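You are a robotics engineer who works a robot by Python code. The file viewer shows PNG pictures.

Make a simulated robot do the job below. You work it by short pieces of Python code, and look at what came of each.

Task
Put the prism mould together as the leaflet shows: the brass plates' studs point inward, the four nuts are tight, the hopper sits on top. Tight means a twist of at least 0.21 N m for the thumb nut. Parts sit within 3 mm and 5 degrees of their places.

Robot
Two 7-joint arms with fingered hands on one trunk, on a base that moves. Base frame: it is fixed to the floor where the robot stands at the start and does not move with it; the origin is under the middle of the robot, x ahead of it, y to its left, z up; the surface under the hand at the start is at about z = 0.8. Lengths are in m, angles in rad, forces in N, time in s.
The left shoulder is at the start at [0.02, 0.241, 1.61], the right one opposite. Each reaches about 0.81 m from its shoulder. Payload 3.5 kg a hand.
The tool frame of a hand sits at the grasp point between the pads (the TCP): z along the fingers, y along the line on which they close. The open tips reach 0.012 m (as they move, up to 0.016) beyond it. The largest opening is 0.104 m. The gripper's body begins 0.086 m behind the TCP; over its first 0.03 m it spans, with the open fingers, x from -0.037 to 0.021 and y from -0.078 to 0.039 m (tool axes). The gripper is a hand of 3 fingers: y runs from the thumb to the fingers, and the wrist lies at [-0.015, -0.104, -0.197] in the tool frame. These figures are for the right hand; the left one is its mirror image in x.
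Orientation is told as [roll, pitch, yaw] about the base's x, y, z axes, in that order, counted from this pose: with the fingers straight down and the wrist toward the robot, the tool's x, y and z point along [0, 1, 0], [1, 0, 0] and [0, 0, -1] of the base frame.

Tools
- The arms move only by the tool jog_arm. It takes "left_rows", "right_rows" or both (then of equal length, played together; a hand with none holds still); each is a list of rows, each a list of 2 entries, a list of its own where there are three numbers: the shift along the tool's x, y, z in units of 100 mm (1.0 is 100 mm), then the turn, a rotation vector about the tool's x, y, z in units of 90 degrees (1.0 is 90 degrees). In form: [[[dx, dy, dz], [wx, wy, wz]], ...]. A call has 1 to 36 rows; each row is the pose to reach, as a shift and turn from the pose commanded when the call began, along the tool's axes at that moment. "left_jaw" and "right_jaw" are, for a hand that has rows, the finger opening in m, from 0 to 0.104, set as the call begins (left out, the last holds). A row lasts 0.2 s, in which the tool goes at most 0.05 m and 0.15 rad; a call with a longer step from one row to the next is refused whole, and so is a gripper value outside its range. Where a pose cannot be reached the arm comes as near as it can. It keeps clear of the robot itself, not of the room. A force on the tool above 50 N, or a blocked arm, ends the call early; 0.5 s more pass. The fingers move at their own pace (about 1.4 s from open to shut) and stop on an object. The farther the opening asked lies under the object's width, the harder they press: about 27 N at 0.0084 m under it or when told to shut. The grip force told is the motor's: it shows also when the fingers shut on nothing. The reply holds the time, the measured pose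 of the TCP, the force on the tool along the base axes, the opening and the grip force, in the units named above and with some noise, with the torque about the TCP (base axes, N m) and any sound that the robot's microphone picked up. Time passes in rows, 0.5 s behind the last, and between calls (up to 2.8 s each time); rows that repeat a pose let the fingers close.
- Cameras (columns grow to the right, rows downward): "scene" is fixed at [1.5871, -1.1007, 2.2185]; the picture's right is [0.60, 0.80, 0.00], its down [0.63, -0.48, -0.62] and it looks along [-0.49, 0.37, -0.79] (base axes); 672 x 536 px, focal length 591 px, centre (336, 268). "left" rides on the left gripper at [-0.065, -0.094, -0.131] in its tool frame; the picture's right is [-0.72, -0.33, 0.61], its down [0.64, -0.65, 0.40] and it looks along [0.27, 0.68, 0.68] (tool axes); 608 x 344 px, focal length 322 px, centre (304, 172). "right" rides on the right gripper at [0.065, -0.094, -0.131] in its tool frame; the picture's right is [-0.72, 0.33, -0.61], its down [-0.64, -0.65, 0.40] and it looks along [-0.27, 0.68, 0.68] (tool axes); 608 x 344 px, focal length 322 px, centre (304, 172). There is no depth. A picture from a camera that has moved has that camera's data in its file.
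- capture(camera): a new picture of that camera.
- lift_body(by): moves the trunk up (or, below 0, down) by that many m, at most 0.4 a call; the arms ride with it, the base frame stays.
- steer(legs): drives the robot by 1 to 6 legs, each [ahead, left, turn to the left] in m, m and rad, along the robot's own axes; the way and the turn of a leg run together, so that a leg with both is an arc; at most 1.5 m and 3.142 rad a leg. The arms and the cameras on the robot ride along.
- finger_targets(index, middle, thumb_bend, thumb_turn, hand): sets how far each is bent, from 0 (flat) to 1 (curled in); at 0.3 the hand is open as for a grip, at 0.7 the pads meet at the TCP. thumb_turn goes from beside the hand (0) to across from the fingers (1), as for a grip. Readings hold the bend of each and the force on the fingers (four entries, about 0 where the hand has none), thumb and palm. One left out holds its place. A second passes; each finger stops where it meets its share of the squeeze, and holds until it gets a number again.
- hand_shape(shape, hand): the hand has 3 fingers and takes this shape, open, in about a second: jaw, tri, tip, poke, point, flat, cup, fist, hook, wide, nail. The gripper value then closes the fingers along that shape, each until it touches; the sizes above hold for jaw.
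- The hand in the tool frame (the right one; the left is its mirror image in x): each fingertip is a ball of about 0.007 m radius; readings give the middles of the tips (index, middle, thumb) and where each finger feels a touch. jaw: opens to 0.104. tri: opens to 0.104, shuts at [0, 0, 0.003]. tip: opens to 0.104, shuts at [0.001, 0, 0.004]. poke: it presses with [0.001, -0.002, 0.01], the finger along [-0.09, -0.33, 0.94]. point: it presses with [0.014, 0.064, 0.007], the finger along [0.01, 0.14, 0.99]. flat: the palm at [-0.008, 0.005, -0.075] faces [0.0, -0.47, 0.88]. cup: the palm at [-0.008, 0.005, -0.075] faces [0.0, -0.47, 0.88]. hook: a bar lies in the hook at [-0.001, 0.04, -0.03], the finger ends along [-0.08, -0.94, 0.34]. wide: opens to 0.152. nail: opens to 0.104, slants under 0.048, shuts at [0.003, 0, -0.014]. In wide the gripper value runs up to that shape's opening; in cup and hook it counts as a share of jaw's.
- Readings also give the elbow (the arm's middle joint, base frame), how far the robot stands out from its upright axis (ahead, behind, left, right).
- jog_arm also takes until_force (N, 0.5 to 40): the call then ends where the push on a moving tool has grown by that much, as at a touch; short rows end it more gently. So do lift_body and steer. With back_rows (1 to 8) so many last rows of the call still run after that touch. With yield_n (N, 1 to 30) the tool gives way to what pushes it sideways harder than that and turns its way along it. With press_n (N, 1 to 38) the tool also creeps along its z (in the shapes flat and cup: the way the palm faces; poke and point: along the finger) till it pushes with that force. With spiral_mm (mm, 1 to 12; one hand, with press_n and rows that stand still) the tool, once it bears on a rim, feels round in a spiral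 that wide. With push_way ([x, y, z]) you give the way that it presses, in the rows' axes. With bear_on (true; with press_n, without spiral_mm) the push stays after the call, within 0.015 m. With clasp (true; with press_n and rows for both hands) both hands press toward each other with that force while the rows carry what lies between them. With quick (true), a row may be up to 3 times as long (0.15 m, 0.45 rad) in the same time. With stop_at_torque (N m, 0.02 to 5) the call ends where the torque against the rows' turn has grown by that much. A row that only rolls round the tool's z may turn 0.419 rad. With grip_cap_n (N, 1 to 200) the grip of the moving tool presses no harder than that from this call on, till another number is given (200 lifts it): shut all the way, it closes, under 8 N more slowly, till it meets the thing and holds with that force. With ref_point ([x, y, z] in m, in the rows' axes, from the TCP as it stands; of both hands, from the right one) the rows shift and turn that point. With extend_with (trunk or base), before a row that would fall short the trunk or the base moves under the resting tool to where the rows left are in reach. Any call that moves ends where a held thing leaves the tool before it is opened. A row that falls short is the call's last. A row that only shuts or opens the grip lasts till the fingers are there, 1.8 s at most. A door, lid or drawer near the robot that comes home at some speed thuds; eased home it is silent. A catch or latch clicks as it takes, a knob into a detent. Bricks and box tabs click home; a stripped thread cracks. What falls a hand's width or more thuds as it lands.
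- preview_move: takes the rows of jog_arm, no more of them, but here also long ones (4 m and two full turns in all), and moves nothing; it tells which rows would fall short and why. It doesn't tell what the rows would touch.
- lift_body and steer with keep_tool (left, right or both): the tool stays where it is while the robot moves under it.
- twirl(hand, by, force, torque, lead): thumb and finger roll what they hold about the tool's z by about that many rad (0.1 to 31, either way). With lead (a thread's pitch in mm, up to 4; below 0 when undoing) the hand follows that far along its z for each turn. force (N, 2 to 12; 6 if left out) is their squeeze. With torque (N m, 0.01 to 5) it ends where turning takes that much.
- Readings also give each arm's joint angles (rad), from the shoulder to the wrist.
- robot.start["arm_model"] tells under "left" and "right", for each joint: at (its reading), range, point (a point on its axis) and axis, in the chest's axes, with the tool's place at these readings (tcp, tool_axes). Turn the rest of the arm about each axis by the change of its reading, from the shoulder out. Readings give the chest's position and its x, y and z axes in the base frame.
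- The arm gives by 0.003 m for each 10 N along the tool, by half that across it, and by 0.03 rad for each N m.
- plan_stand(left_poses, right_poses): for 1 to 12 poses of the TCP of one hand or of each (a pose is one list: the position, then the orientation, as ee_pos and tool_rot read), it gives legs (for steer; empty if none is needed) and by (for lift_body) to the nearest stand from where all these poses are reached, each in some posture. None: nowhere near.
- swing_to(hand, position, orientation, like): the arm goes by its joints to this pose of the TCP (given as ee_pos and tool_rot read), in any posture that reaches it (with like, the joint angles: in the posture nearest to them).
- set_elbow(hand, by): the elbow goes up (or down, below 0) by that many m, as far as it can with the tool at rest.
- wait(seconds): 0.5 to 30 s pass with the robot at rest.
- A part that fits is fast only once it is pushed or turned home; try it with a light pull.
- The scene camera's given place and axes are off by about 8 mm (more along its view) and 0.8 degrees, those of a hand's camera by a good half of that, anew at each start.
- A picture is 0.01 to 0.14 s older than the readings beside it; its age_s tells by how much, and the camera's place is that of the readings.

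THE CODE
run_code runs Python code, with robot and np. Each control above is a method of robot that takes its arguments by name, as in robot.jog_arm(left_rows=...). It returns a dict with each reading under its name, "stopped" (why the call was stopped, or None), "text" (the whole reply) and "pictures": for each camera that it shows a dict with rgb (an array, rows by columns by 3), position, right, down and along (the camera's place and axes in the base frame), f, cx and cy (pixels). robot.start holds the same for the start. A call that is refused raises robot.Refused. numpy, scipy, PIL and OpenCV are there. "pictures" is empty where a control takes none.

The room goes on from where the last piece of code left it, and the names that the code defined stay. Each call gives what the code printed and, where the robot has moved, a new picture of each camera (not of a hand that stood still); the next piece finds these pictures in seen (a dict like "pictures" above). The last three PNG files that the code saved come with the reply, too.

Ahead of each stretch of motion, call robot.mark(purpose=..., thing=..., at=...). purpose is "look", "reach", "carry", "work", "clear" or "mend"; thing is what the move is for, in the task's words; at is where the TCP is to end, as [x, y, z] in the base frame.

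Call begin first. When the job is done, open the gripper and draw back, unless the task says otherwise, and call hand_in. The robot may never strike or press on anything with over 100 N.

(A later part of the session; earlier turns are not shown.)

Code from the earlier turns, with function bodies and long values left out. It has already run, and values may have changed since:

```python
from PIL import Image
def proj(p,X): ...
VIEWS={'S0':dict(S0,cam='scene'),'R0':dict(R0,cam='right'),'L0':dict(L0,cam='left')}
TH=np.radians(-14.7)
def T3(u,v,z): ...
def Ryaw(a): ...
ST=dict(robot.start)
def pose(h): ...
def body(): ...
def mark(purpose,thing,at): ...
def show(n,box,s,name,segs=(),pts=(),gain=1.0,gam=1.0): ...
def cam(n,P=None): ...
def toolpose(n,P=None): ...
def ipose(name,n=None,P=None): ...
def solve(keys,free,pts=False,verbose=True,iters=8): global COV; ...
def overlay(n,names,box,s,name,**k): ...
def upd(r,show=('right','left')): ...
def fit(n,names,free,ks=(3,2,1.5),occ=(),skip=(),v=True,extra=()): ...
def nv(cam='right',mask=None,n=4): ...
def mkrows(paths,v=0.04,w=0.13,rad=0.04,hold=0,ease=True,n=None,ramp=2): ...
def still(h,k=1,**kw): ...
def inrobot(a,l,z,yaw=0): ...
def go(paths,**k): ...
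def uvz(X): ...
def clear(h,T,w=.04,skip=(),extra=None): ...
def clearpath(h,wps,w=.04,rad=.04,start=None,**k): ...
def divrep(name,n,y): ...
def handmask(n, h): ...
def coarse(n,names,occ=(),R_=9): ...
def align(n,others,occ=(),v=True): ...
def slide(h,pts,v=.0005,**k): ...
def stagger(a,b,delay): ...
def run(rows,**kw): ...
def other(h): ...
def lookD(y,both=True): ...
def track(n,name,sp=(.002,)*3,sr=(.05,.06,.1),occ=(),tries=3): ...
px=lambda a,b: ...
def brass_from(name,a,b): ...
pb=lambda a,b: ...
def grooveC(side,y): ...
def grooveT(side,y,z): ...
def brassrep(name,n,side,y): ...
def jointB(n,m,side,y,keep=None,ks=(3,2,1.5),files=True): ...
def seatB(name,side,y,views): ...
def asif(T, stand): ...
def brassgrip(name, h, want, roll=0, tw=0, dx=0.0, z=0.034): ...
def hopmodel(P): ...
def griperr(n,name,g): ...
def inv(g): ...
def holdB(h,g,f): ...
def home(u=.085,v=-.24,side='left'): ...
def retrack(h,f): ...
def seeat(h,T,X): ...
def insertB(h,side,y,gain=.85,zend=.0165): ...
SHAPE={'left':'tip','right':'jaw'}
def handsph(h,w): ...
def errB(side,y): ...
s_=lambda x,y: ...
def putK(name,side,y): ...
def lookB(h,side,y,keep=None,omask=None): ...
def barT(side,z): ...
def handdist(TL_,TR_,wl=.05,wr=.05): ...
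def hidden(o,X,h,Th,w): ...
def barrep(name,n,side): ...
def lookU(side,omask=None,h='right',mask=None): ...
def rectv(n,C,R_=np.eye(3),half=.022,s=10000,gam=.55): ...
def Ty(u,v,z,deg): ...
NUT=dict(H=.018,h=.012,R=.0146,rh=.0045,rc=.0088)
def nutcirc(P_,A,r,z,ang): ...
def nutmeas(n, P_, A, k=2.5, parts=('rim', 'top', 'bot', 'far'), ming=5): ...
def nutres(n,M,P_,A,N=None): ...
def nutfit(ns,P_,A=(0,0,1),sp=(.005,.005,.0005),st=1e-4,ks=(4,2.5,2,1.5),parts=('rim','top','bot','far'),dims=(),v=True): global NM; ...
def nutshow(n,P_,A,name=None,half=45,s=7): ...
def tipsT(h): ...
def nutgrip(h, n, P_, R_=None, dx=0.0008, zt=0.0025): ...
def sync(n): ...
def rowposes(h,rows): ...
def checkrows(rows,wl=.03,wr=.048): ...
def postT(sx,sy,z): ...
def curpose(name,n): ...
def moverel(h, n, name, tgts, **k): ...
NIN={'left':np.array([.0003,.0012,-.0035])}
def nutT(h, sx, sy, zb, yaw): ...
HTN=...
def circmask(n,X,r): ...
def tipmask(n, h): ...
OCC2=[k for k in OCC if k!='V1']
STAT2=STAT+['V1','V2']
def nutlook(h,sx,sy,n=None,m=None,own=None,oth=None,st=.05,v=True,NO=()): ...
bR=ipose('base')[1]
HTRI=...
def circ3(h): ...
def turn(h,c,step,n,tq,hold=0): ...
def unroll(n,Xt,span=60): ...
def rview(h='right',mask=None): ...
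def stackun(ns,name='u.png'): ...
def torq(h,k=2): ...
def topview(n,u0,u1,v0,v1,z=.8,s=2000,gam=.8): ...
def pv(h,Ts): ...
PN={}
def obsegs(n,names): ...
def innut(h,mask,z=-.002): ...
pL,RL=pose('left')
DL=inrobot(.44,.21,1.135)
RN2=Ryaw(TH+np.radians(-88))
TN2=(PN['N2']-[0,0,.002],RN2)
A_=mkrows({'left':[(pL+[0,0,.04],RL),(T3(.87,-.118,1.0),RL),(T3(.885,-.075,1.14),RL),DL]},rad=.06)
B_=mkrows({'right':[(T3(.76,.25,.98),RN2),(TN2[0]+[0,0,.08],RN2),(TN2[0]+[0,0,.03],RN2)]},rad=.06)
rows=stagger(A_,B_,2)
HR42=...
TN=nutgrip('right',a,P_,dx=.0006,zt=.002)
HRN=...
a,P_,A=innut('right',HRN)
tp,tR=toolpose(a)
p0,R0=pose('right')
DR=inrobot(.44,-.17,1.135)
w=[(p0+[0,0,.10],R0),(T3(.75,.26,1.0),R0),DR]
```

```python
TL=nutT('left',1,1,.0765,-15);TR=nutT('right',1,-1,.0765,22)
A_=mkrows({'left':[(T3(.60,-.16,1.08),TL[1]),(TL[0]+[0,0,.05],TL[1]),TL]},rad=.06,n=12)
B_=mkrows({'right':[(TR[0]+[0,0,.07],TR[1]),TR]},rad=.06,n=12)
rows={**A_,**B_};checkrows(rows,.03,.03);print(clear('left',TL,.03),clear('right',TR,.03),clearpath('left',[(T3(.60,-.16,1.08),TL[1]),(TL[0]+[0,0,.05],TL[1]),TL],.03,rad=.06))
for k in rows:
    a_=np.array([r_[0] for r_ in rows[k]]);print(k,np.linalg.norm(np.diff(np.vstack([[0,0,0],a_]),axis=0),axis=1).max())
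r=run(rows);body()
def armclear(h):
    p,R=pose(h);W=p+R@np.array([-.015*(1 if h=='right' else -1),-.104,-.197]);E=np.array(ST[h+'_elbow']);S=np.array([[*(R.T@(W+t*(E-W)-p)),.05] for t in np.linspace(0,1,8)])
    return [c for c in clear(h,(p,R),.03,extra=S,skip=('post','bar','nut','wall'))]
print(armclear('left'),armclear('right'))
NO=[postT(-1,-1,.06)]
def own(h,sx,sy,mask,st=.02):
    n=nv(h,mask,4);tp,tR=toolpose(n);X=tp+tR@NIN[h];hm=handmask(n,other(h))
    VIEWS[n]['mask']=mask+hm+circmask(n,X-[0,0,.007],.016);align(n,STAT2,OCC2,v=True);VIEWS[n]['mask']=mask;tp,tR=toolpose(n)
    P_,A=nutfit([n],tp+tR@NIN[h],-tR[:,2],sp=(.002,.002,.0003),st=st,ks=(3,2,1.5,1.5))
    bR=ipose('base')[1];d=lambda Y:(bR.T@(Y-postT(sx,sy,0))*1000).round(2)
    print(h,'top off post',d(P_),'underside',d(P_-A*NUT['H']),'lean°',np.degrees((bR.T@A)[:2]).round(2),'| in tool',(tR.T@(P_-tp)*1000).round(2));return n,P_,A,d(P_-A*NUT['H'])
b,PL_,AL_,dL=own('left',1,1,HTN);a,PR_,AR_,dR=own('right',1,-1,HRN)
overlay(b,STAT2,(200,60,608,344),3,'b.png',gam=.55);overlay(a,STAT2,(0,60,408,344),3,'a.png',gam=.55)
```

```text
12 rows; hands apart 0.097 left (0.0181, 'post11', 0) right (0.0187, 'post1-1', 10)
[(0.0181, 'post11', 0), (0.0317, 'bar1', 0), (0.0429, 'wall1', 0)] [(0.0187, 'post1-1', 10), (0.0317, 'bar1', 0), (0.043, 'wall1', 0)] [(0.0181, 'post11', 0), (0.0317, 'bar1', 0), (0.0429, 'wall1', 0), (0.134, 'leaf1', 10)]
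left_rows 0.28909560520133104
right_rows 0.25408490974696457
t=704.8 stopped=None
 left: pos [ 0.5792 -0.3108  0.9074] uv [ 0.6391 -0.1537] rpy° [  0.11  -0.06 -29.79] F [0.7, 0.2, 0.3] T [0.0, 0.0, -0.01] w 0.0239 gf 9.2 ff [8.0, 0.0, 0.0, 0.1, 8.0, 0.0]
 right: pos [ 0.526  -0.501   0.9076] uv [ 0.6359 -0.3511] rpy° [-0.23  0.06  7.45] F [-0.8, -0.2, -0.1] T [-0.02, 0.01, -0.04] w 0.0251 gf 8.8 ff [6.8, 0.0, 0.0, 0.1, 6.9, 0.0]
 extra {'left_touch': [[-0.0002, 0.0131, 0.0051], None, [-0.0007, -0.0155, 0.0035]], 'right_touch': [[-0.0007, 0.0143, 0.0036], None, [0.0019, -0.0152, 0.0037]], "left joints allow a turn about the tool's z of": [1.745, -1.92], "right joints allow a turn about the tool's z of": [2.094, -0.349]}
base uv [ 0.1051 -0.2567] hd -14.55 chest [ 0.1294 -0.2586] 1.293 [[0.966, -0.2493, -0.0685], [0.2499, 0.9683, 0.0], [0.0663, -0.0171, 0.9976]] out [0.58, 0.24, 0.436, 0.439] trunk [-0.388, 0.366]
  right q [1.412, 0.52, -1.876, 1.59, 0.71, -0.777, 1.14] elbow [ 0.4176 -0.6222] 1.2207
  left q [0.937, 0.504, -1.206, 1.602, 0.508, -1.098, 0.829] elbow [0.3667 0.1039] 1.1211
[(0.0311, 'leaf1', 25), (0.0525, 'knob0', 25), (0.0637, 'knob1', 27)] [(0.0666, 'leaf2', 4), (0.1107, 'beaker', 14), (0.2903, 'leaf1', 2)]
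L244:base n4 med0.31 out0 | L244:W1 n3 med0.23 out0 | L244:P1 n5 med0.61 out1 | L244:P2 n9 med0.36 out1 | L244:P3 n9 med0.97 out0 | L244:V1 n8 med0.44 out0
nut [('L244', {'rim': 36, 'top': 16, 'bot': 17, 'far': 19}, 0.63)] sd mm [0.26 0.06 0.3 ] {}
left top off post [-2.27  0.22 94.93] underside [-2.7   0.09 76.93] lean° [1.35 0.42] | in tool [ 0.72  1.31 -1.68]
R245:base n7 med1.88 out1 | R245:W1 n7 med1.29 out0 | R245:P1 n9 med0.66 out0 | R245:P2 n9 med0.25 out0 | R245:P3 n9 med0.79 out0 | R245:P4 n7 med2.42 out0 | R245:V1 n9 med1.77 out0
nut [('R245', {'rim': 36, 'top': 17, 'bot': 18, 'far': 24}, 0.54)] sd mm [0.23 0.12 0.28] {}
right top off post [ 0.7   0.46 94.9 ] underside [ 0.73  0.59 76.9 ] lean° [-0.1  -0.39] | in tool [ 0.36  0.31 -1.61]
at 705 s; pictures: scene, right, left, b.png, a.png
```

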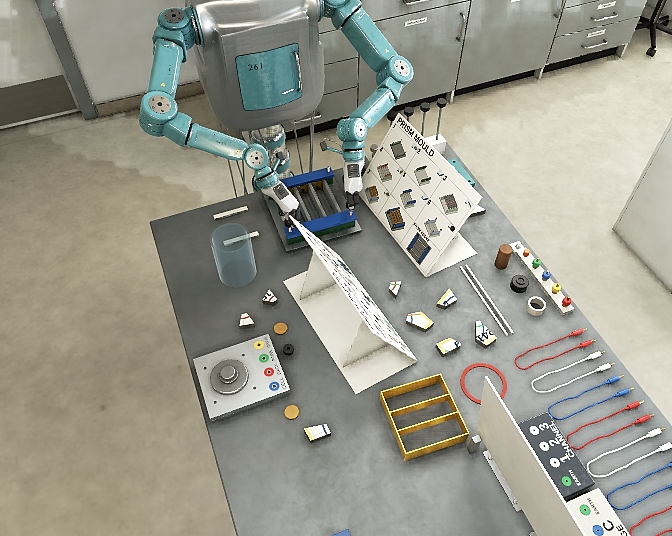

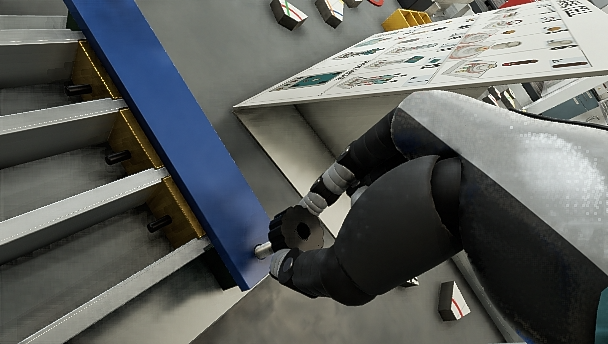

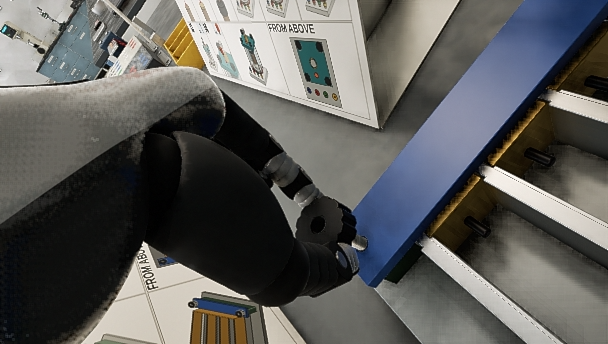

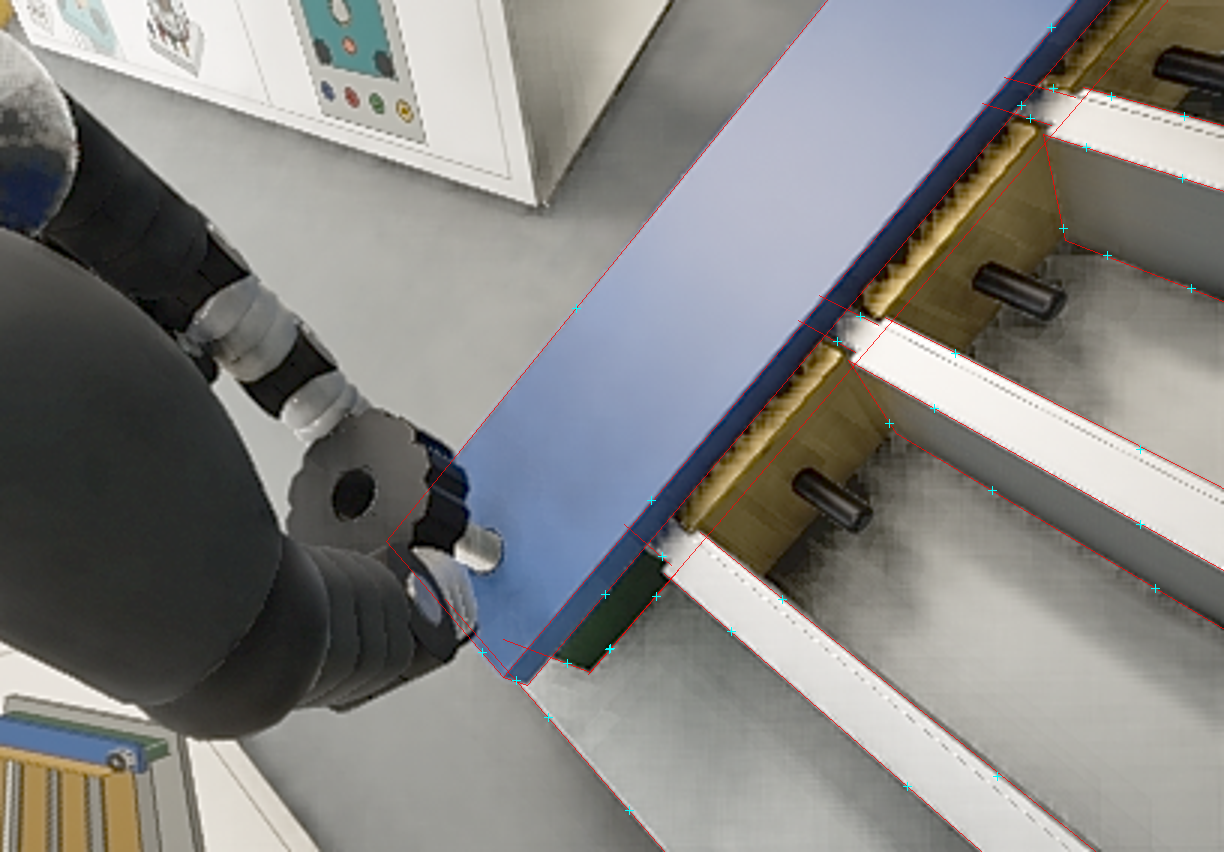

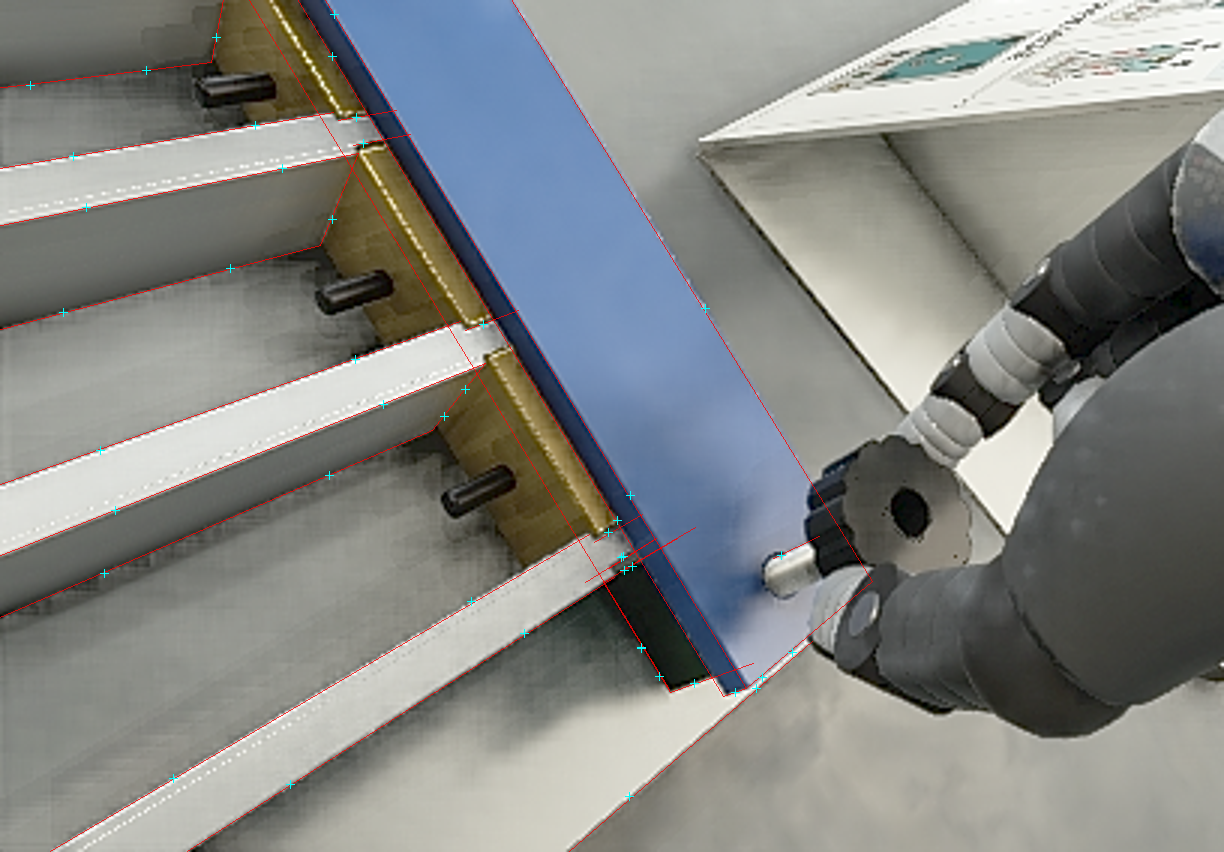

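```python
r=upd(robot.set_elbow(hand='left',by=.075),['left']);body();print(armclear('left'))
b,PL_,AL_,dL=own('left',1,1,HTN)
solve([(q,nm) for q in(a,b) for nm in STAT2],['o.V1.',f'v.{a}.',f'v.{b}.'],verbose=False);barrep('V1',None,1)
def own2(n,sx,sy,mask,st=.02):
    h=VIEWS[n]['cam'];tp,tR=toolpose(n);X=tp+tR@NIN[h]
    VIEWS[n]['mask']=mask+circmask(n,X-[0,0,.005],.0135);fit(n,STAT2,[f'v.{n}.'],ks=(1.5,1.5),occ=OCC2);VIEWS[n]['mask']=mask;tp,tR=toolpose(n)
    P_,A=nutfit([n],tp+tR@NIN[h],-tR[:,2],sp=(.002,.002,.0003),st=st,ks=(3,2,1.5,1.5),v=False)
    d=lambda Y:(bR.T@(Y-postT(sx,sy,0))*1000).round(2);print(h,'top',d(P_),'underside',d(P_-A*NUT['H']))
    c=cam(n);segs=[];ang=np.linspace(0,2*np.pi,37)
    for X,r_ in[(postT(sx,sy,.0503),.004),(postT(sx,sy,.0704),.004),(P_-A*NUT['H'],.0045),(P_,.0045)]:
        uv=proj(c,nutcirc(X,np.array([0,0,1.]),r_,0,ang)[0]);segs+=[(uv[i],uv[i+1]) for i in range(0,36,2)]
    u=proj(c,postT(sx,sy,.07));return d(P_-A*NUT['H']),show(n,(u[0]-35,u[1]-30,u[0]+35,u[1]+30),9,None,segs,gam=.6)
dL,I1=own2(b,1,1,HTN);dR,I2=own2(a,1,-1,HRN);W=Image.new('RGB',(1270,545));W.paste(I1,(0,0));W.paste(I2,(635,0));W.save('n.png')
```

```text
t=705.9 stopped=None
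 left: pos [ 0.5783 -0.3096  0.9075] uv [ 0.6379 -0.1527] rpy° [  0.06  -0.4  -29.85] F [0.4, 0.0, -0.8] T [-0.03, 0.02, -0.01] w 0.0239 gf 9.3 ff [8.0, 0.1, 0.0, 0.0, 7.9, 0.0]
 extra {'left_touch': [[0.0001, 0.0127, 0.0043], None, [-0.0009, -0.0146, 0.003]], 'right_touch': [[-0.001, 0.0139, 0.0036], None, [0.002, -0.0148, 0.003]]}
base uv [ 0.1051 -0.2567] hd -14.55 chest [ 0.1285 -0.2575] 1.2947 [[0.966, -0.2493, -0.0678], [0.2499, 0.9683, 0.0001], [0.0656, -0.017, 0.9977]] out [0.58, 0.24, 0.438, 0.438] trunk [-0.388, 0.366]
  right q [1.41, 0.52, -1.876, 1.585, 0.71, -0.775, 1.14] elbow [ 0.4142 -0.6233] 1.2213
  left q [1.281, 0.541, -1.698, 1.599, 0.625, -0.918, 1.154] elbow [0.4026 0.1144] 1.193
[(0.0545, 'leaf1', 24), (0.1012, 'knob0', 24), (0.1193, 'knob1', 26)]
L246:base n4 med0.30 out0 | L246:W1 n3 med0.42 out0 | L246:P1 n5 med0.64 out1 | L246:P2 n9 med0.62 out2 | L246:P3 n9 med1.11 out0 | L246:V1 n8 med0.52 out0
nut [('L246', {'rim': 36, 'top': 15, 'bot': 17, 'far': 20}, 0.62)] sd mm [0.27 0.06 0.31] {}
left top off post [-1.73  0.5  95.8 ] underside [-2.19  0.36 77.8 ] lean° [1.47 0.44] | in tool [ 0.62  1.31 -1.71]
 right hole off post mm [ 0.09 -0.17 40.83] | left  hole off post mm [-0.25 -0.17 40.46] | lean° [0.34 0.11]
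L246:base n5 med0.25 out0 | L246:W1 n3 med0.12 out0 | L246:P1 n5 med0.86 out1 | L246:P2 n9 med0.73 out2 | L246:P3 n9 med1.02 out0 | L246:V1 n8 med0.94 out0
L246:base n5 med0.25 out0 | L246:W1 n3 med0.13 out0 | L246:P1 n5 med0.85 out1 | L246:P2 n9 med0.73 out2 | L246:P3 n9 med1.01 out0 | L246:V1 n8 med0.94 out0
left top [-1.62  0.6  95.77] underside [-2.08  0.45 77.77]
R245:base n8 med1.05 out0 | R245:W1 n7 med0.59 out0 | R245:P1 n9 med0.75 out1 | R245:P2 n9 med0.22 out0 | R245:P3 n9 med1.05 out0 | R245:P4 n8 med1.82 out0 | R245:V1 n9 med0.20 out0
R245:base n8 med1.08 out0 | R245:W1 n7 med0.61 out0 | R245:P1 n9 med0.81 out1 | R245:P2 n9 med0.21 out0 | R245:P3 n9 med1.07 out0 | R245:P4 n8 med1.82 out0 | R245:V1 n7 med0.39 out0
right top [ 0.95  0.48 95.03] underside [ 0.97  0.59 77.03]
at 706 s; pictures: scene, n.png
```

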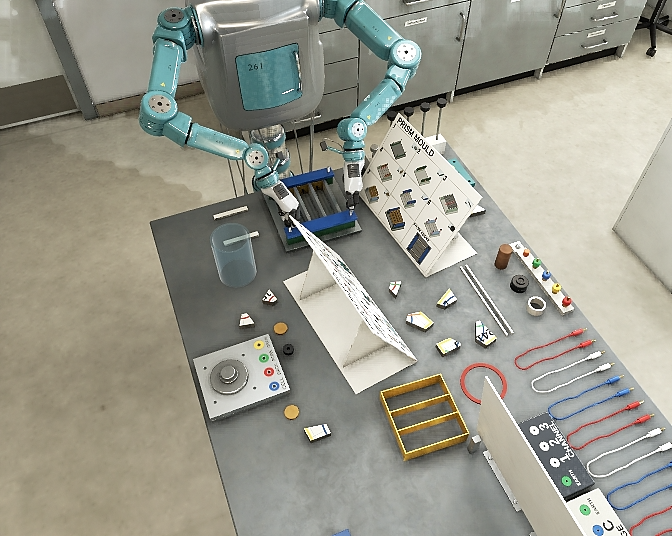

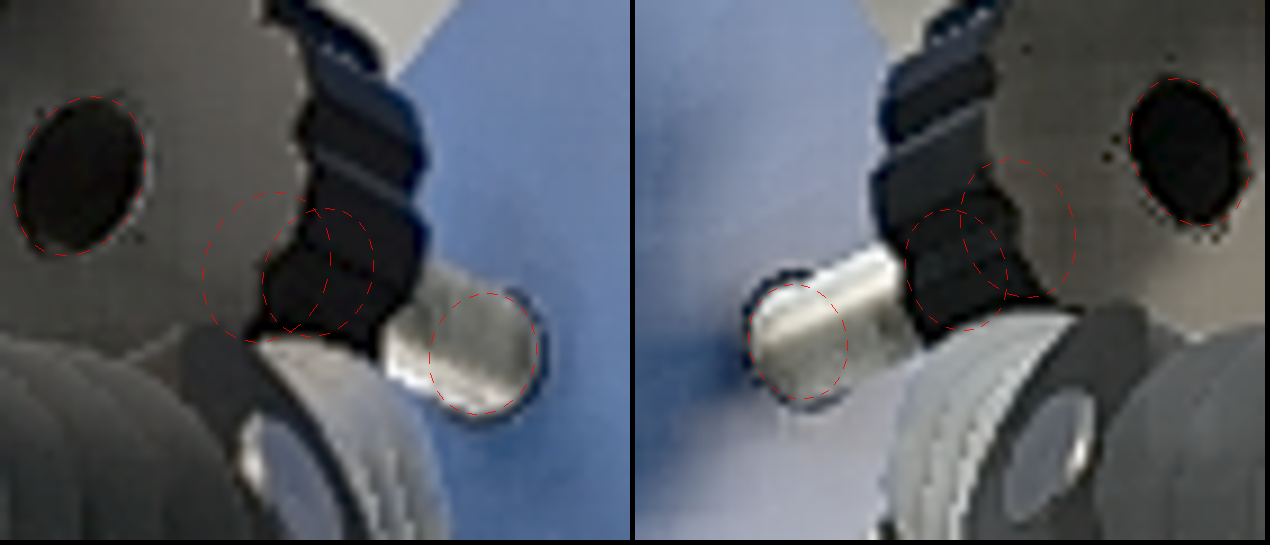

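```python
def nutpath(h,d,z1):
    p0,R0=pose(h);return [(p0+bR@np.array([-d[0],-d[1],73.3-d[2]])/1000,R0),(p0+bR@np.array([-d[0],-d[1],z1-d[2]])/1000,R0)]
mark('work','thumb nut',nutpath('left',dL,55)[-1][0])
r=go({'left':nutpath('left',dL,56.5),'right':nutpath('right',dR,56.5)},v=.0012,rad=.0005,ramp=1,check=False,until_force=2.5)
b,PL_,AL_,dL=own('left',1,1,HTN);a,PR_,AR_,dR=own('right',1,-1,HRN)
```

```text
t=710.1 stopped=None
 left: pos [ 0.5814 -0.3113  0.8858] uv [ 0.6414 -0.1536] rpy° [  0.06  -0.29 -29.85] F [0.5, -0.1, -0.7] T [0.01, 0.02, 0.03] w 0.0241 gf 8.8 ff [8.1, 0.1, 0.0, 0.0, 8.1, 0.0]
 right: pos [ 0.5259 -0.5016  0.8866] uv [ 0.636  -0.3517] rpy° [0.   0.17 7.39] F [-0.3, 1.2, 0.1] T [0.0, -0.02, 0.03] w 0.025 gf 9.0 ff [6.7, 0.0, 0.1, 0.1, 6.9, 0.0]
 extra {'left_touch': [[-0.0001, 0.0132, 0.0038], None, [-0.0017, -0.0142, 0.0034]], 'right_touch': [[-0.0018, 0.0139, 0.0038], None, [0.0023, -0.015, 0.0031]], "left joints allow a turn about the tool's z of": [0.524, -1.745], "right joints allow a turn about the tool's z of": [1.92, -0.349]}
L247:base n5 med0.40 out0 | L247:W1 n3 med0.29 out0 | L247:P1 n5 med0.54 out1 | L247:P2 n9 med1.15 out0 | L247:P3 n8 med0.90 out0 | L247:V1 n8 med1.02 out0
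nut [('L247', {'rim': 35, 'top': 16, 'bot': 16, 'far': 19}, 0.65)] sd mm [0.24 0.06 0.28] {}
left top off post [ 1.28 -0.03 74.46] underside [ 0.95 -0.28 56.46] lean° [1.04 0.79] | in tool [ 0.32  1.4  -1.57]
R248:base n4 med1.14 out0 | R248:W1 n5 med0.98 out0 | R248:P1 n10 med0.87 out1 | R248:P2 n10 med0.54 out0 | R248:P3 n9 med0.79 out0 | R248:P4 n8 med1.85 out0 | R248:V1 n8 med0.26 out0
nut [('R248', {'rim': 34, 'top': 17, 'bot': 18, 'far': 29}, 0.47)] sd mm [0.23 0.12 0.28] {}
right top off post [ 0.36 -0.83 75.86] underside [ 0.19 -0.61 57.86] lean° [ 0.56 -0.7 ] | in tool [ 0.31  0.31 -1.47]
at 710 s; pictures: scene, right, left
```

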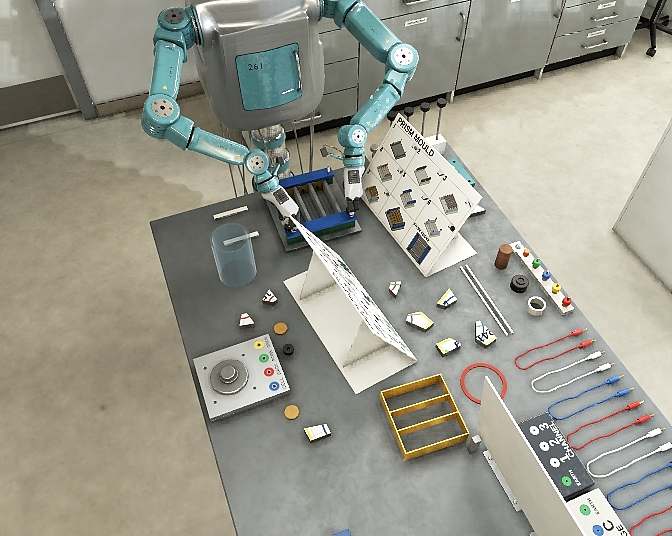

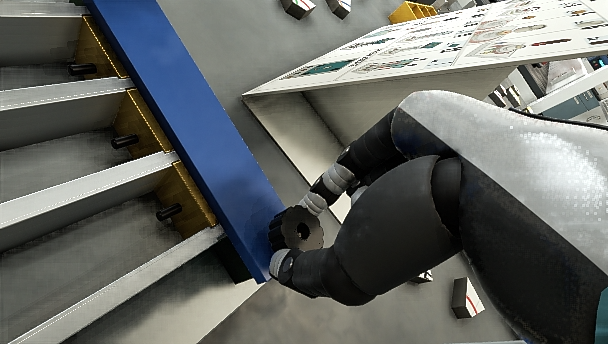

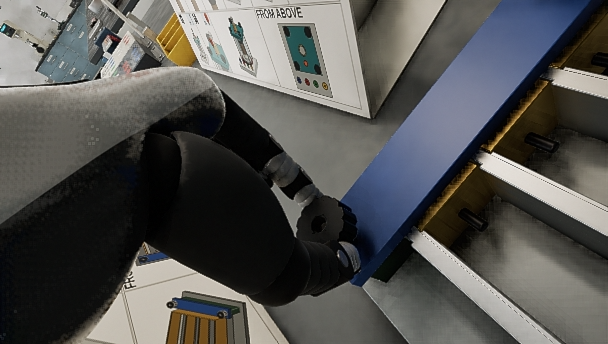

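```python
def dn(h,d):
    p0,R0=pose(h);return [(p0+bR@np.array(d)/1000,R0)]
r=go({'left':dn('left',(-.5,0,-1.8)),'right':dn('right',(0,.3,-3.1))},v=.0007,ramp=1,check=False,until_force=2.5)
def spin(h,by):
    r=upd(robot.twirl(hand=h,by=by,force=6,torque=.08,lead=1.5),[h]);return r
r=spin('left',24)
def nutz(h,sx,sy,mask,z0):
    n=nv(h,mask,4);X=postT(sx,sy,z0);VIEWS[n]['mask']=mask+handmask(n,other(h))+circmask(n,X-[0,0,.006],.016);align(n,STAT2,OCC2,v=False);VIEWS[n]['mask']=mask
    P_,A=nutfit([n],X,sp=(.0002,.0002,.003),parts=('top','bot','far'),v=False);tp,tR=toolpose(n)
    print(h,'nut top',(bR.T@(P_-postT(sx,sy,0))*1000).round(2),'in tool',(tR.T@(P_-tp)*1000).round(2));return n,P_,A
HT36=[[(294,236),(305,241),(335,248),(352,250),(364,270),(358,287),(315,302),(272,312),(250,305),(145,245),(97,344),(0,344),(0,82),(195,64),(226,88),(298,158),(324,186),(320,198),(300,207),(292,222)]]
b,P_,A=nutz('left',1,1,HT36,.0695);nutshow(b,P_,A,'n.png',half=55)
```

```text
t=712.0 stopped=stopped in row 6 (right hand): the force on the tool changed by as much as was asked; the commanded pose now lies on the row's line, as far along as the tool got
 left: pos [ 0.5812 -0.3114  0.8833] uv [ 0.6412 -0.1537] rpy° [  0.06  -0.29 -29.85] F [-0.2, 1.1, -0.5] T [0.0, 0.01, 0.03] w 0.0241 gf 9.4 ff [7.8, 0.1, 0.0, 0.0, 8.0, 0.0]
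 right: pos [ 0.5267 -0.501   0.8853] uv [ 0.6366 -0.3509] rpy° [-0.11  0.17  7.39] F [-0.6, -0.2, 1.1] T [-0.01, -0.01, 0.0] w 0.0246 gf 9.1 ff [7.0, 0.0, 0.0, 0.0, 7.6, 0.0]
 extra {'left_touch': [[-0.0001, 0.0129, 0.0045], None, [-0.0012, -0.015, 0.0033]], 'right_touch': [[-0.0005, 0.0138, 0.0045], None, [0.0023, -0.0152, 0.0037]], "left joints allow a turn about the tool's z of": [0.524, -1.745], "right joints allow a turn about the tool's z of": [1.92, -0.349], 'stopped in row 6 (right hand)': "the force on the tool changed by as much as was asked; the commanded pose now lies on the row's line, as far along as the tool got"}
t=767.5 stopped=the twist at the wrist rose to the torque asked for
 left: pos [ 0.581  -0.312   0.8786] uv [ 0.6412 -0.1544] rpy° [  0.06  -0.29 -29.85] F [-0.5, 0.0, -0.1] T [0.0, 0.01, 0.02] w 0.0296 gf 0.0 ff [0.0, 0.0, 0.0, 0.0, 0.0, 0.0]
 extra {'right_touch': [[-0.0007, 0.0145, 0.0041], None, [0.0013, -0.0148, 0.0035]], 'fingers rolled': 19.286, 'strokes': 28}
left nut top [ 0.12 -0.09 68.24] in tool [ 0.61  0.65 -2.08]
at 767 s; pictures: scene, left, n.png
```

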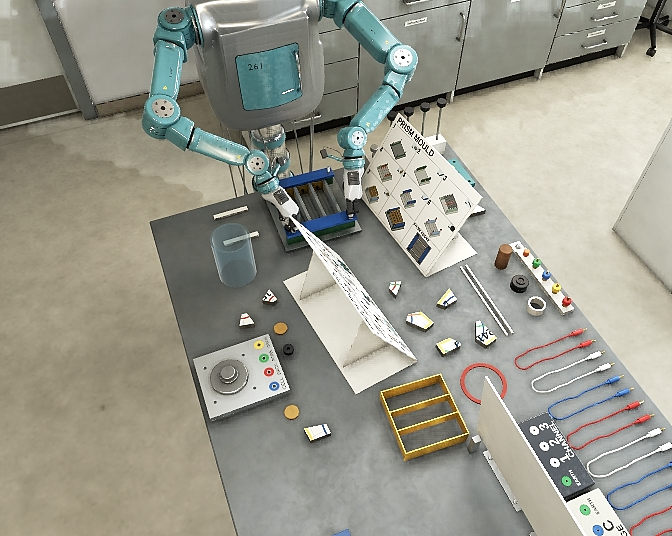

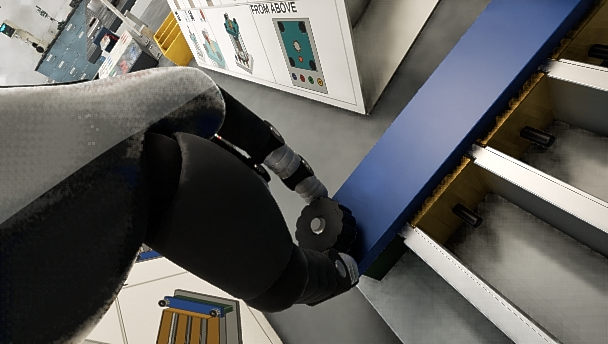

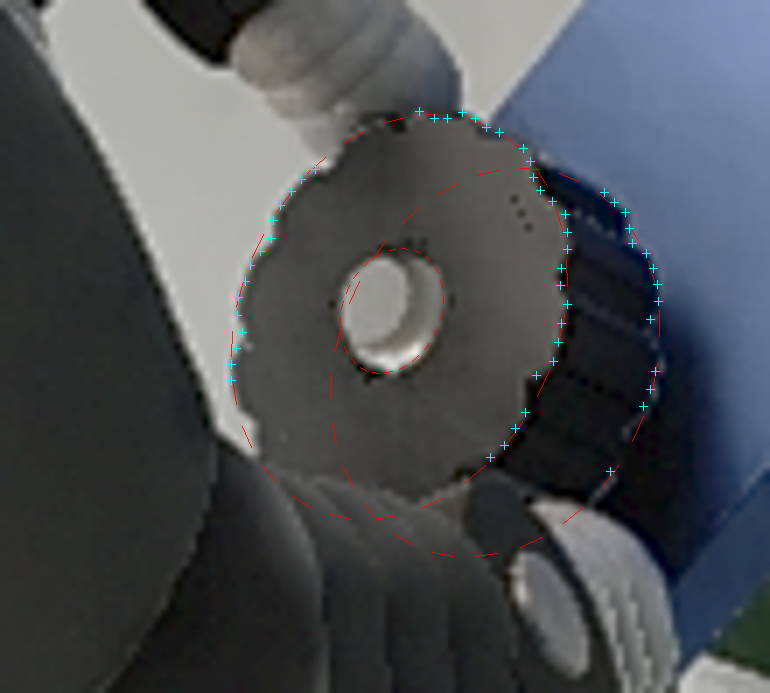

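```python
mark('work','thumb nut',pose('right')[0]-[0,0,.005])
r=spin('right',24)
HR36=[[(608,122),(510,108),(428,86),(400,100),(350,138),(322,168),(298,195),(304,205),(320,210),(335,216),(335,244),(322,250),(297,254),(274,252),(262,268),(265,286),(310,308),(356,314),(380,299),(462,255),(520,344),(608,344)]]
a,P_,A=nutz('right',1,-1,HR36,.0695);nutshow(a,P_,A,'n.png',half=55)
```

```text
t=821.0 stopped=the twist at the wrist rose to the torque asked for
 right: pos [ 0.525  -0.5023  0.881 ] uv [ 0.6353 -0.3526] rpy° [-0.23  0.06  7.22] F [-0.8, 0.3, -0.2] T [0.02, 0.02, 0.0] w 0.0357 gf 0.0 ff [0.0, 0.1, 0.0, 0.1, 0.1, 0.1]
 extra {'fingers rolled': 20.49, 'strokes': 27}
right nut top [ 0.1  -0.4  68.81] in tool [ 1.31 -0.43 -1.72]
at 821 s; pictures: scene, right, n.png
```

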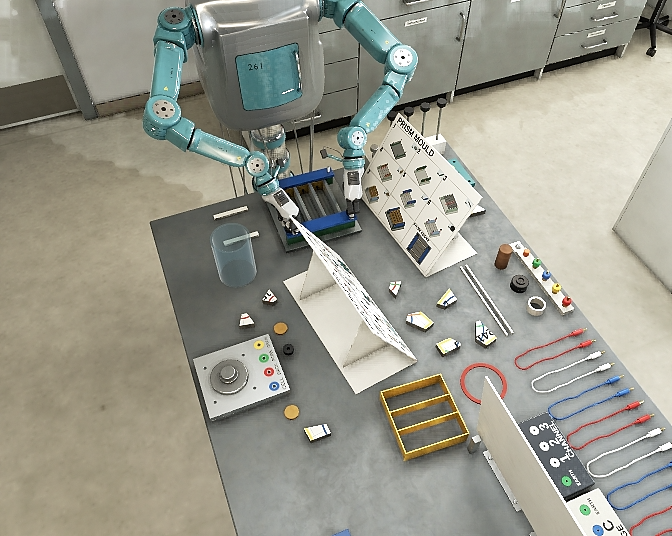

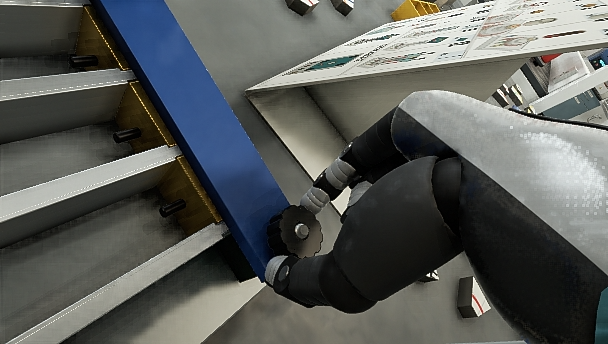

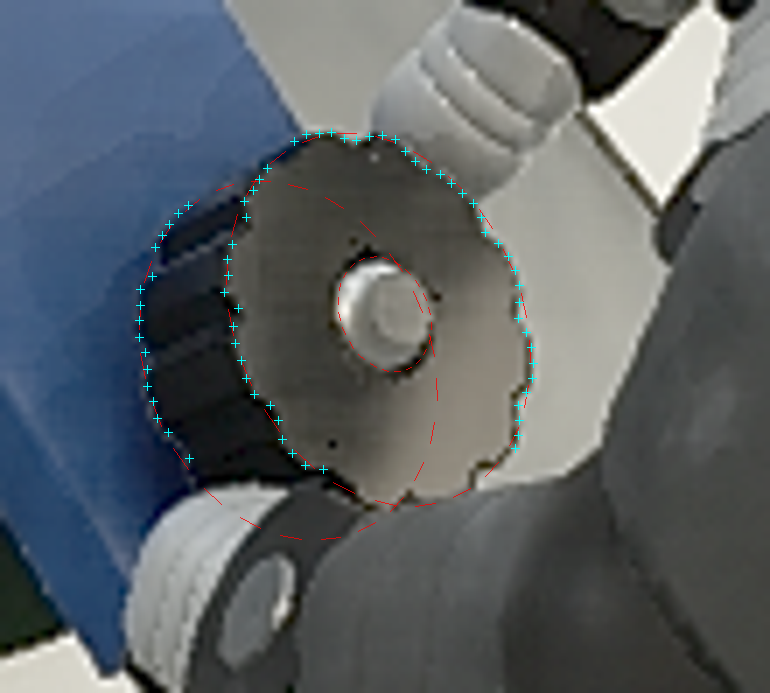

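```python
XL=postT(1,1,.0683);XR=postT(1,-1,.0683);RgL=Ryaw(TH+np.radians(-4));RgR=Ryaw(TH+np.radians(32))
SHAPE['left']=SHAPE['right']='jaw'
UL=(XL+[0,0,.021],RgL);UR=(XR+[0,0,.021],RgR)
print(clear('left',UL,.104,skip=('post','bar','wall')),clear('right',UR,.104,skip=('post','bar','wall')),handdist(UL,UR,.104,.104))
pL,RL=pose('left');pR,RR=pose('right')
mark('reach','thumb nut',XL)
r=go({'left':[(pL+[0,0,.012],RL),UL],'right':[(pR+[0,0,.012],RR),UR]},v=.009,w=.08,rad=.005)
for h in('left','right'):r=upd(robot.hand_shape(shape='tri',hand=h),[h])
HRTRI=[[(608,122),(510,108),(428,86),(400,100),(340,130),(308,160),(312,182),(335,200),(335,232),(322,256),(275,290),(240,315),(228,344),(608,344)]]
def retarget(h,mask,X,Rg):
    n=nv(h,mask,4);VIEWS[n]['mask']=mask+handmask(n,other(h))+circmask(n,X-[0,0,.006],.016);align(n,STAT2,OCC2,v=False);tp,tR=toolpose(n);print(h,'nut in tool',(tR.T@(X-tp)*1000).round(2))
    p0,R0=pose(h);return n,(p0+(X-tp)-Rg@np.array([.0005*(1 if h=='left' else -1),.0005,-.002]),Rg)
b,TgL=retarget('left',HTRI,XL,RgL);a,TgR=retarget('right',HRTRI,XR,RgR);print(armclear('left'))
```

```text
[(0.0997, 'leaf2', 0), (0.1092, 'leaf1', 10), (0.1253, 'leaffoot', 10)] [(0.0292, 'leaf2', 5), (0.1022, 'beaker', 15), (0.1349, 'nut-1-1', 11)] 0.09784963198129104
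t=822.7 stopped=None
 left: pos [ 0.5812 -0.3098  0.904 ] uv [ 0.6408 -0.1522] rpy° [ -0.4    0.23 -18.45] F [0.8, 0.7, 0.1] T [0.0, 0.03, 0.01] w 0.031 gf 0.0 ff [0.0, 0.0, 0.0, 0.0, 0.0, 0.0]
 right: pos [ 0.5267 -0.5024  0.9039] uv [ 0.6369 -0.3523] rpy° [ 0.06 -0.23 17.19] F [0.4, -0.5, 0.8] T [0.04, 0.01, -0.03] w 0.0321 gf 0.1 ff [0.1, 0.0, 0.0, 0.0, 0.1, 0.1]
 extra {"left joints allow a turn about the tool's z of": [0.698, -1.745], "right joints allow a turn about the tool's z of": [2.269, -0.175]}
t=823.6 stopped=None
 left: pos [ 0.5813 -0.3097  0.9039] uv [ 0.6409 -0.1521] rpy° [ -0.29   0.17 -18.51] F [-0.7, 0.1, 0.4] T [0.01, 0.01, -0.01] w 0.0924 gf 0.1 ff [0.0, 0.0, 0.0, 0.0, 0.0, 0.0]
t=824.5 stopped=None
 right: pos [ 0.5266 -0.5023  0.9038] uv [ 0.6368 -0.3522] rpy° [ 0.06 -0.23 17.19] F [-0.8, -0.6, 0.1] T [-0.01, 0.0, -0.01] w 0.0925 gf 0.0 ff [0.0, 0.0, 0.1, 0.1, 0.0, 0.0]
left nut in tool [-0.81  1.64 21.61]
right nut in tool [ 1.6  -1.01 21.01]
[(0.0515, 'leaf1', 25), (0.0932, 'knob0', 25), (0.1093, 'knob1', 26)]
at 827 s; pictures: scene, right, left
```

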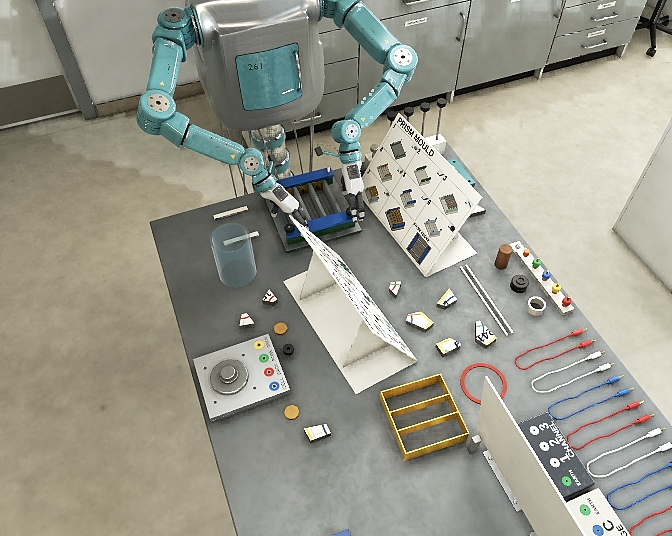

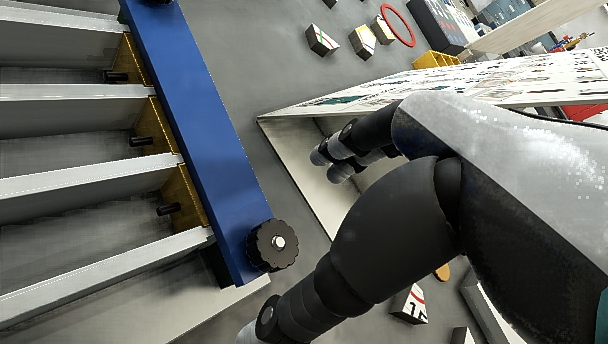

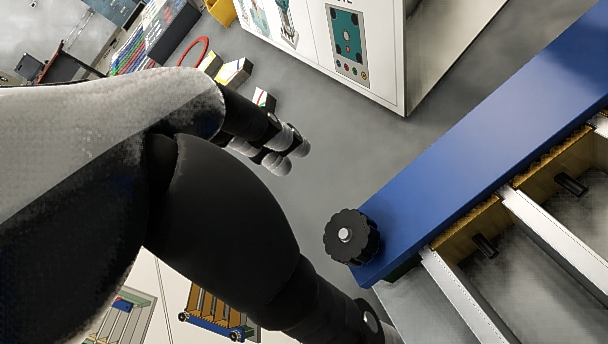

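```python
r=go({'left':[TgL],'right':[TgR]},v=.006,hold=1,left_jaw=.044,right_jaw=.044,until_force=4)
z4=[[[0,0,0],[0,0,0]]]*4
r=upd(robot.jog_arm(left_rows=z4,right_rows=z4,left_jaw=0,right_jaw=0,grip_cap_n=24))
cL,rl=circ3('left');cR,rr=circ3('right');print(cL,rl,cR,rr)
b0=nv('left',[])
mark('work','thumb nut',pose('left')[0])
T0=ST['left_torque'][2];r=turn('left',cL,.018,30,round(.25-min(T0,0)*.6,3))
b1=nv('left',[]);print(armclear('left'))
W=Image.new('RGB',(1200,560));W.paste(show(b0,(270,180,370,273),6,None,gam=.5),(0,0));W.paste(show(b1,(270,180,370,273),6,None,gam=.5),(600,0));W.save('n.png')
```

```text
t=830.4 stopped=None
 left: pos [ 0.5814 -0.3115  0.8799] uv [ 0.6414 -0.1538] rpy° [  0.23   0.17 -19.02] F [-0.3, 0.8, 0.3] T [0.02, -0.04, -0.02] w 0.0446 gf 0.1 ff [0.0, 0.1, 0.0, 0.0, 0.0, 0.0]
 right: pos [ 0.5243 -0.4989  0.879 ] uv [ 0.6337 -0.3495] rpy° [ 0.06 -0.23 17.59] F [-1.1, -0.2, 0.4] T [0.01, 0.0, -0.02] w 0.0438 gf 0.1 ff [0.0, 0.1, 0.0, 0.0, 0.0, 0.1]
 extra {"left joints allow a turn about the tool's z of": [0.698, -1.571], "right joints allow a turn about the tool's z of": [2.094, -0.175]}
t=832.9 stopped=None
 right: pos [ 0.5239 -0.4987  0.8788] uv [ 0.6333 -0.3494] rpy° [-0.06 -0.29 17.42] F [-3.1, 0.6, -0.1] T [0.01, -0.04, 0.0] w 0.0191 gf 24.0 ff [9.8, 9.9, 0.0, 0.0, 21.3, 0.1]
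 left: pos [ 0.5806 -0.3111  0.8797] uv [ 0.6405 -0.1536] rpy° [  0.11   0.11 -19.02] F [1.2, -1.6, 0.5] T [-0.03, -0.05, -0.03] w 0.0186 gf 24.0 ff [11.1, 11.9, 0.0, 0.1, 20.5, 0.0]
 extra {'left_mean force': [0.78, -0.86, 0.03], 'left_touch': [[-0.0057, 0.0115, 0.0042], [0.0075, 0.0122, 0.0038], [-0.0005, -0.0143, 0.0029]], 'right_mean force': [-0.45, 0.34, -0.06], 'right_touch': [[0.0074, 0.0103, 0.0043], [-0.0076, 0.0136, 0.0046], [-0.0012, -0.0155, 0.0033]], "left joints allow a turn about the tool's z of": [0.698, -1.571], "right joints allow a turn about the tool's z of": [2.094, -0.175]}
[ 0.0016 -0.0005] 0.013989250426478616 [-0.0029 -0.0006] 0.014980553891882766
t=842.0 stopped=None
 left: pos [ 0.5804 -0.3108  0.8797] uv [ 0.6403 -0.1533] rpy° [  0.4    0.06 -49.33] F [0.7, -2.9, -0.6] T [-0.01, -0.04, 0.24] w 0.0181 gf 24.2 ff [10.7, 12.0, 0.0, 0.0, 20.3, 0.0]
 extra {'left_touch': [[-0.0068, 0.0108, 0.0037], [0.0075, 0.0117, 0.0041], [-0.0003, -0.0148, 0.0014]], 'right_touch': [[0.0062, 0.0103, 0.0036], [-0.0066, 0.0138, 0.0032], [-0.002, -0.0141, 0.0037]], "left joints allow a turn about the tool's z of": [0.175, -2.094]}
turned 0.529 tips [[-0.0088, 0.0145, 0.0045], [0.009, 0.0148, 0.0044], [-0.0014, -0.0156, 0.0018]] []
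[(0.0408, 'leaf1', 24), (0.0929, 'knob0', 24), (0.1008, 'leaf2', 3)]
at 842 s; pictures: scene, right, left, n.png
```

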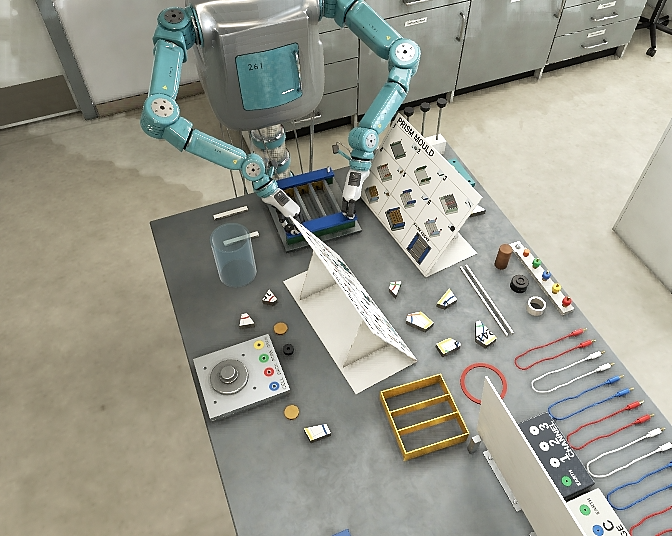

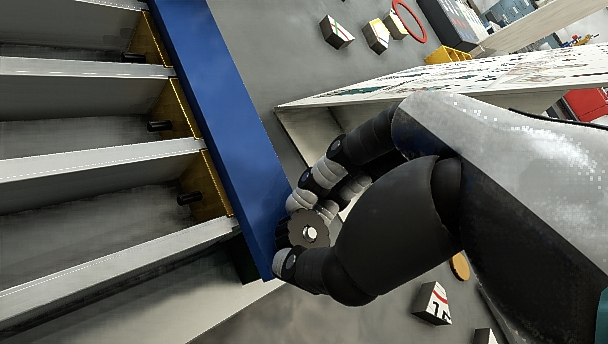

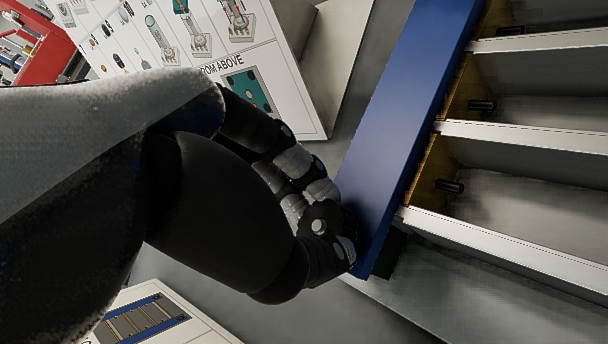

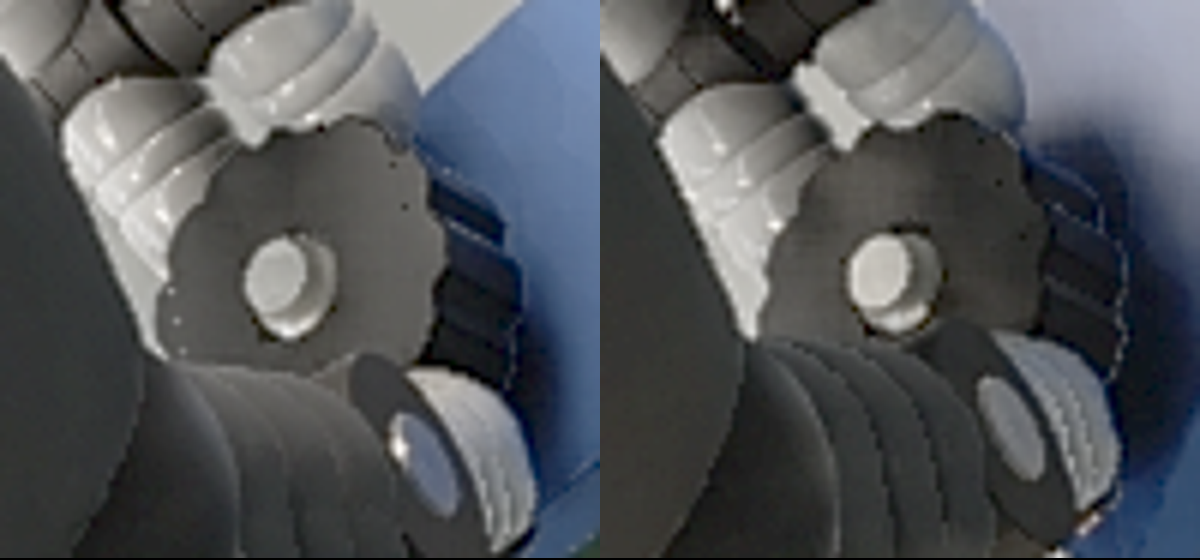

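```python
rows=[[[0,0,0],[0,0,.018*(i+1)/(np.pi/2)]] for i in range(9)];print(robot.preview_move(left_rows=rows)['text'][:200])
r=turn('left',cL,.018,9,.09);print(armclear('left'))
torq('left',1)
print(handdist(pose('left'),(pose('right')[0],Ryaw(TH+np.radians(-10))),.03,.03),clear('right',(pose('right')[0],Ryaw(TH+np.radians(-10))),.03,skip=('post','bar','wall')))
```

```text
every row is in reach
left fingertips at the last pose, as now bent (base frame): [[0.58, -0.329, 0.875], [0.596, -0.32, 0.875], [0.571, -0.298, 0.878]]
t=843.9 stopped=None
 left: pos [ 0.5802 -0.3108  0.8796] uv [ 0.6401 -0.1534] rpy° [ -0.11  -0.11 -58.44] F [2.5, -3.8, 0.2] T [-0.1, -0.01, 0.17] w 0.0131 gf 23.9 ff [15.1, 14.4, 0.0, 0.1, 22.9, 0.0]
 extra {'left_touch': [[-0.0084, 0.0107, 0.0043], [0.0056, 0.012, 0.0057], [-0.0043, -0.0137, 0.0021]], 'right_touch': [[0.0055, 0.0118, 0.003], [-0.0066, 0.0138, 0.004], [-0.0022, -0.0153, 0.0034]], "left joints allow a turn about the tool's z of": [0.0, -2.269]}
turned 0.159 tips [[-0.0096, 0.0138, 0.0037], [0.0074, 0.0121, 0.004], [-0.004, -0.0153, 0.0019]] []
[(0.0456, 'leaf1', 23), (0.0981, 'leaf2', 3), (0.1011, 'knob0', 24)]
t=844.4 stopped=None
 extra {'left_mean force': [1.47, -3.56, -0.12], 'left_touch': [[-0.0089, 0.0094, 0.0039], [0.0052, 0.012, 0.006], [-0.004, -0.0142, 0.0024]], 'right_mean force': [-1.65, 2.88, -0.22], 'right_touch': [[0.0061, 0.0103, 0.0031], [-0.0077, 0.0126, 0.0043], [-0.002, -0.0154, 0.0032]]}
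torque z [0.16] mean force [1.47, -3.56, -0.12]
0.09677494368597109 [(0.0708, 'leaf2', 6), (0.1043, 'beaker', 9), (0.1376, 'nut-1-1', 12)]
at 844 s; pictures: scene, left
```

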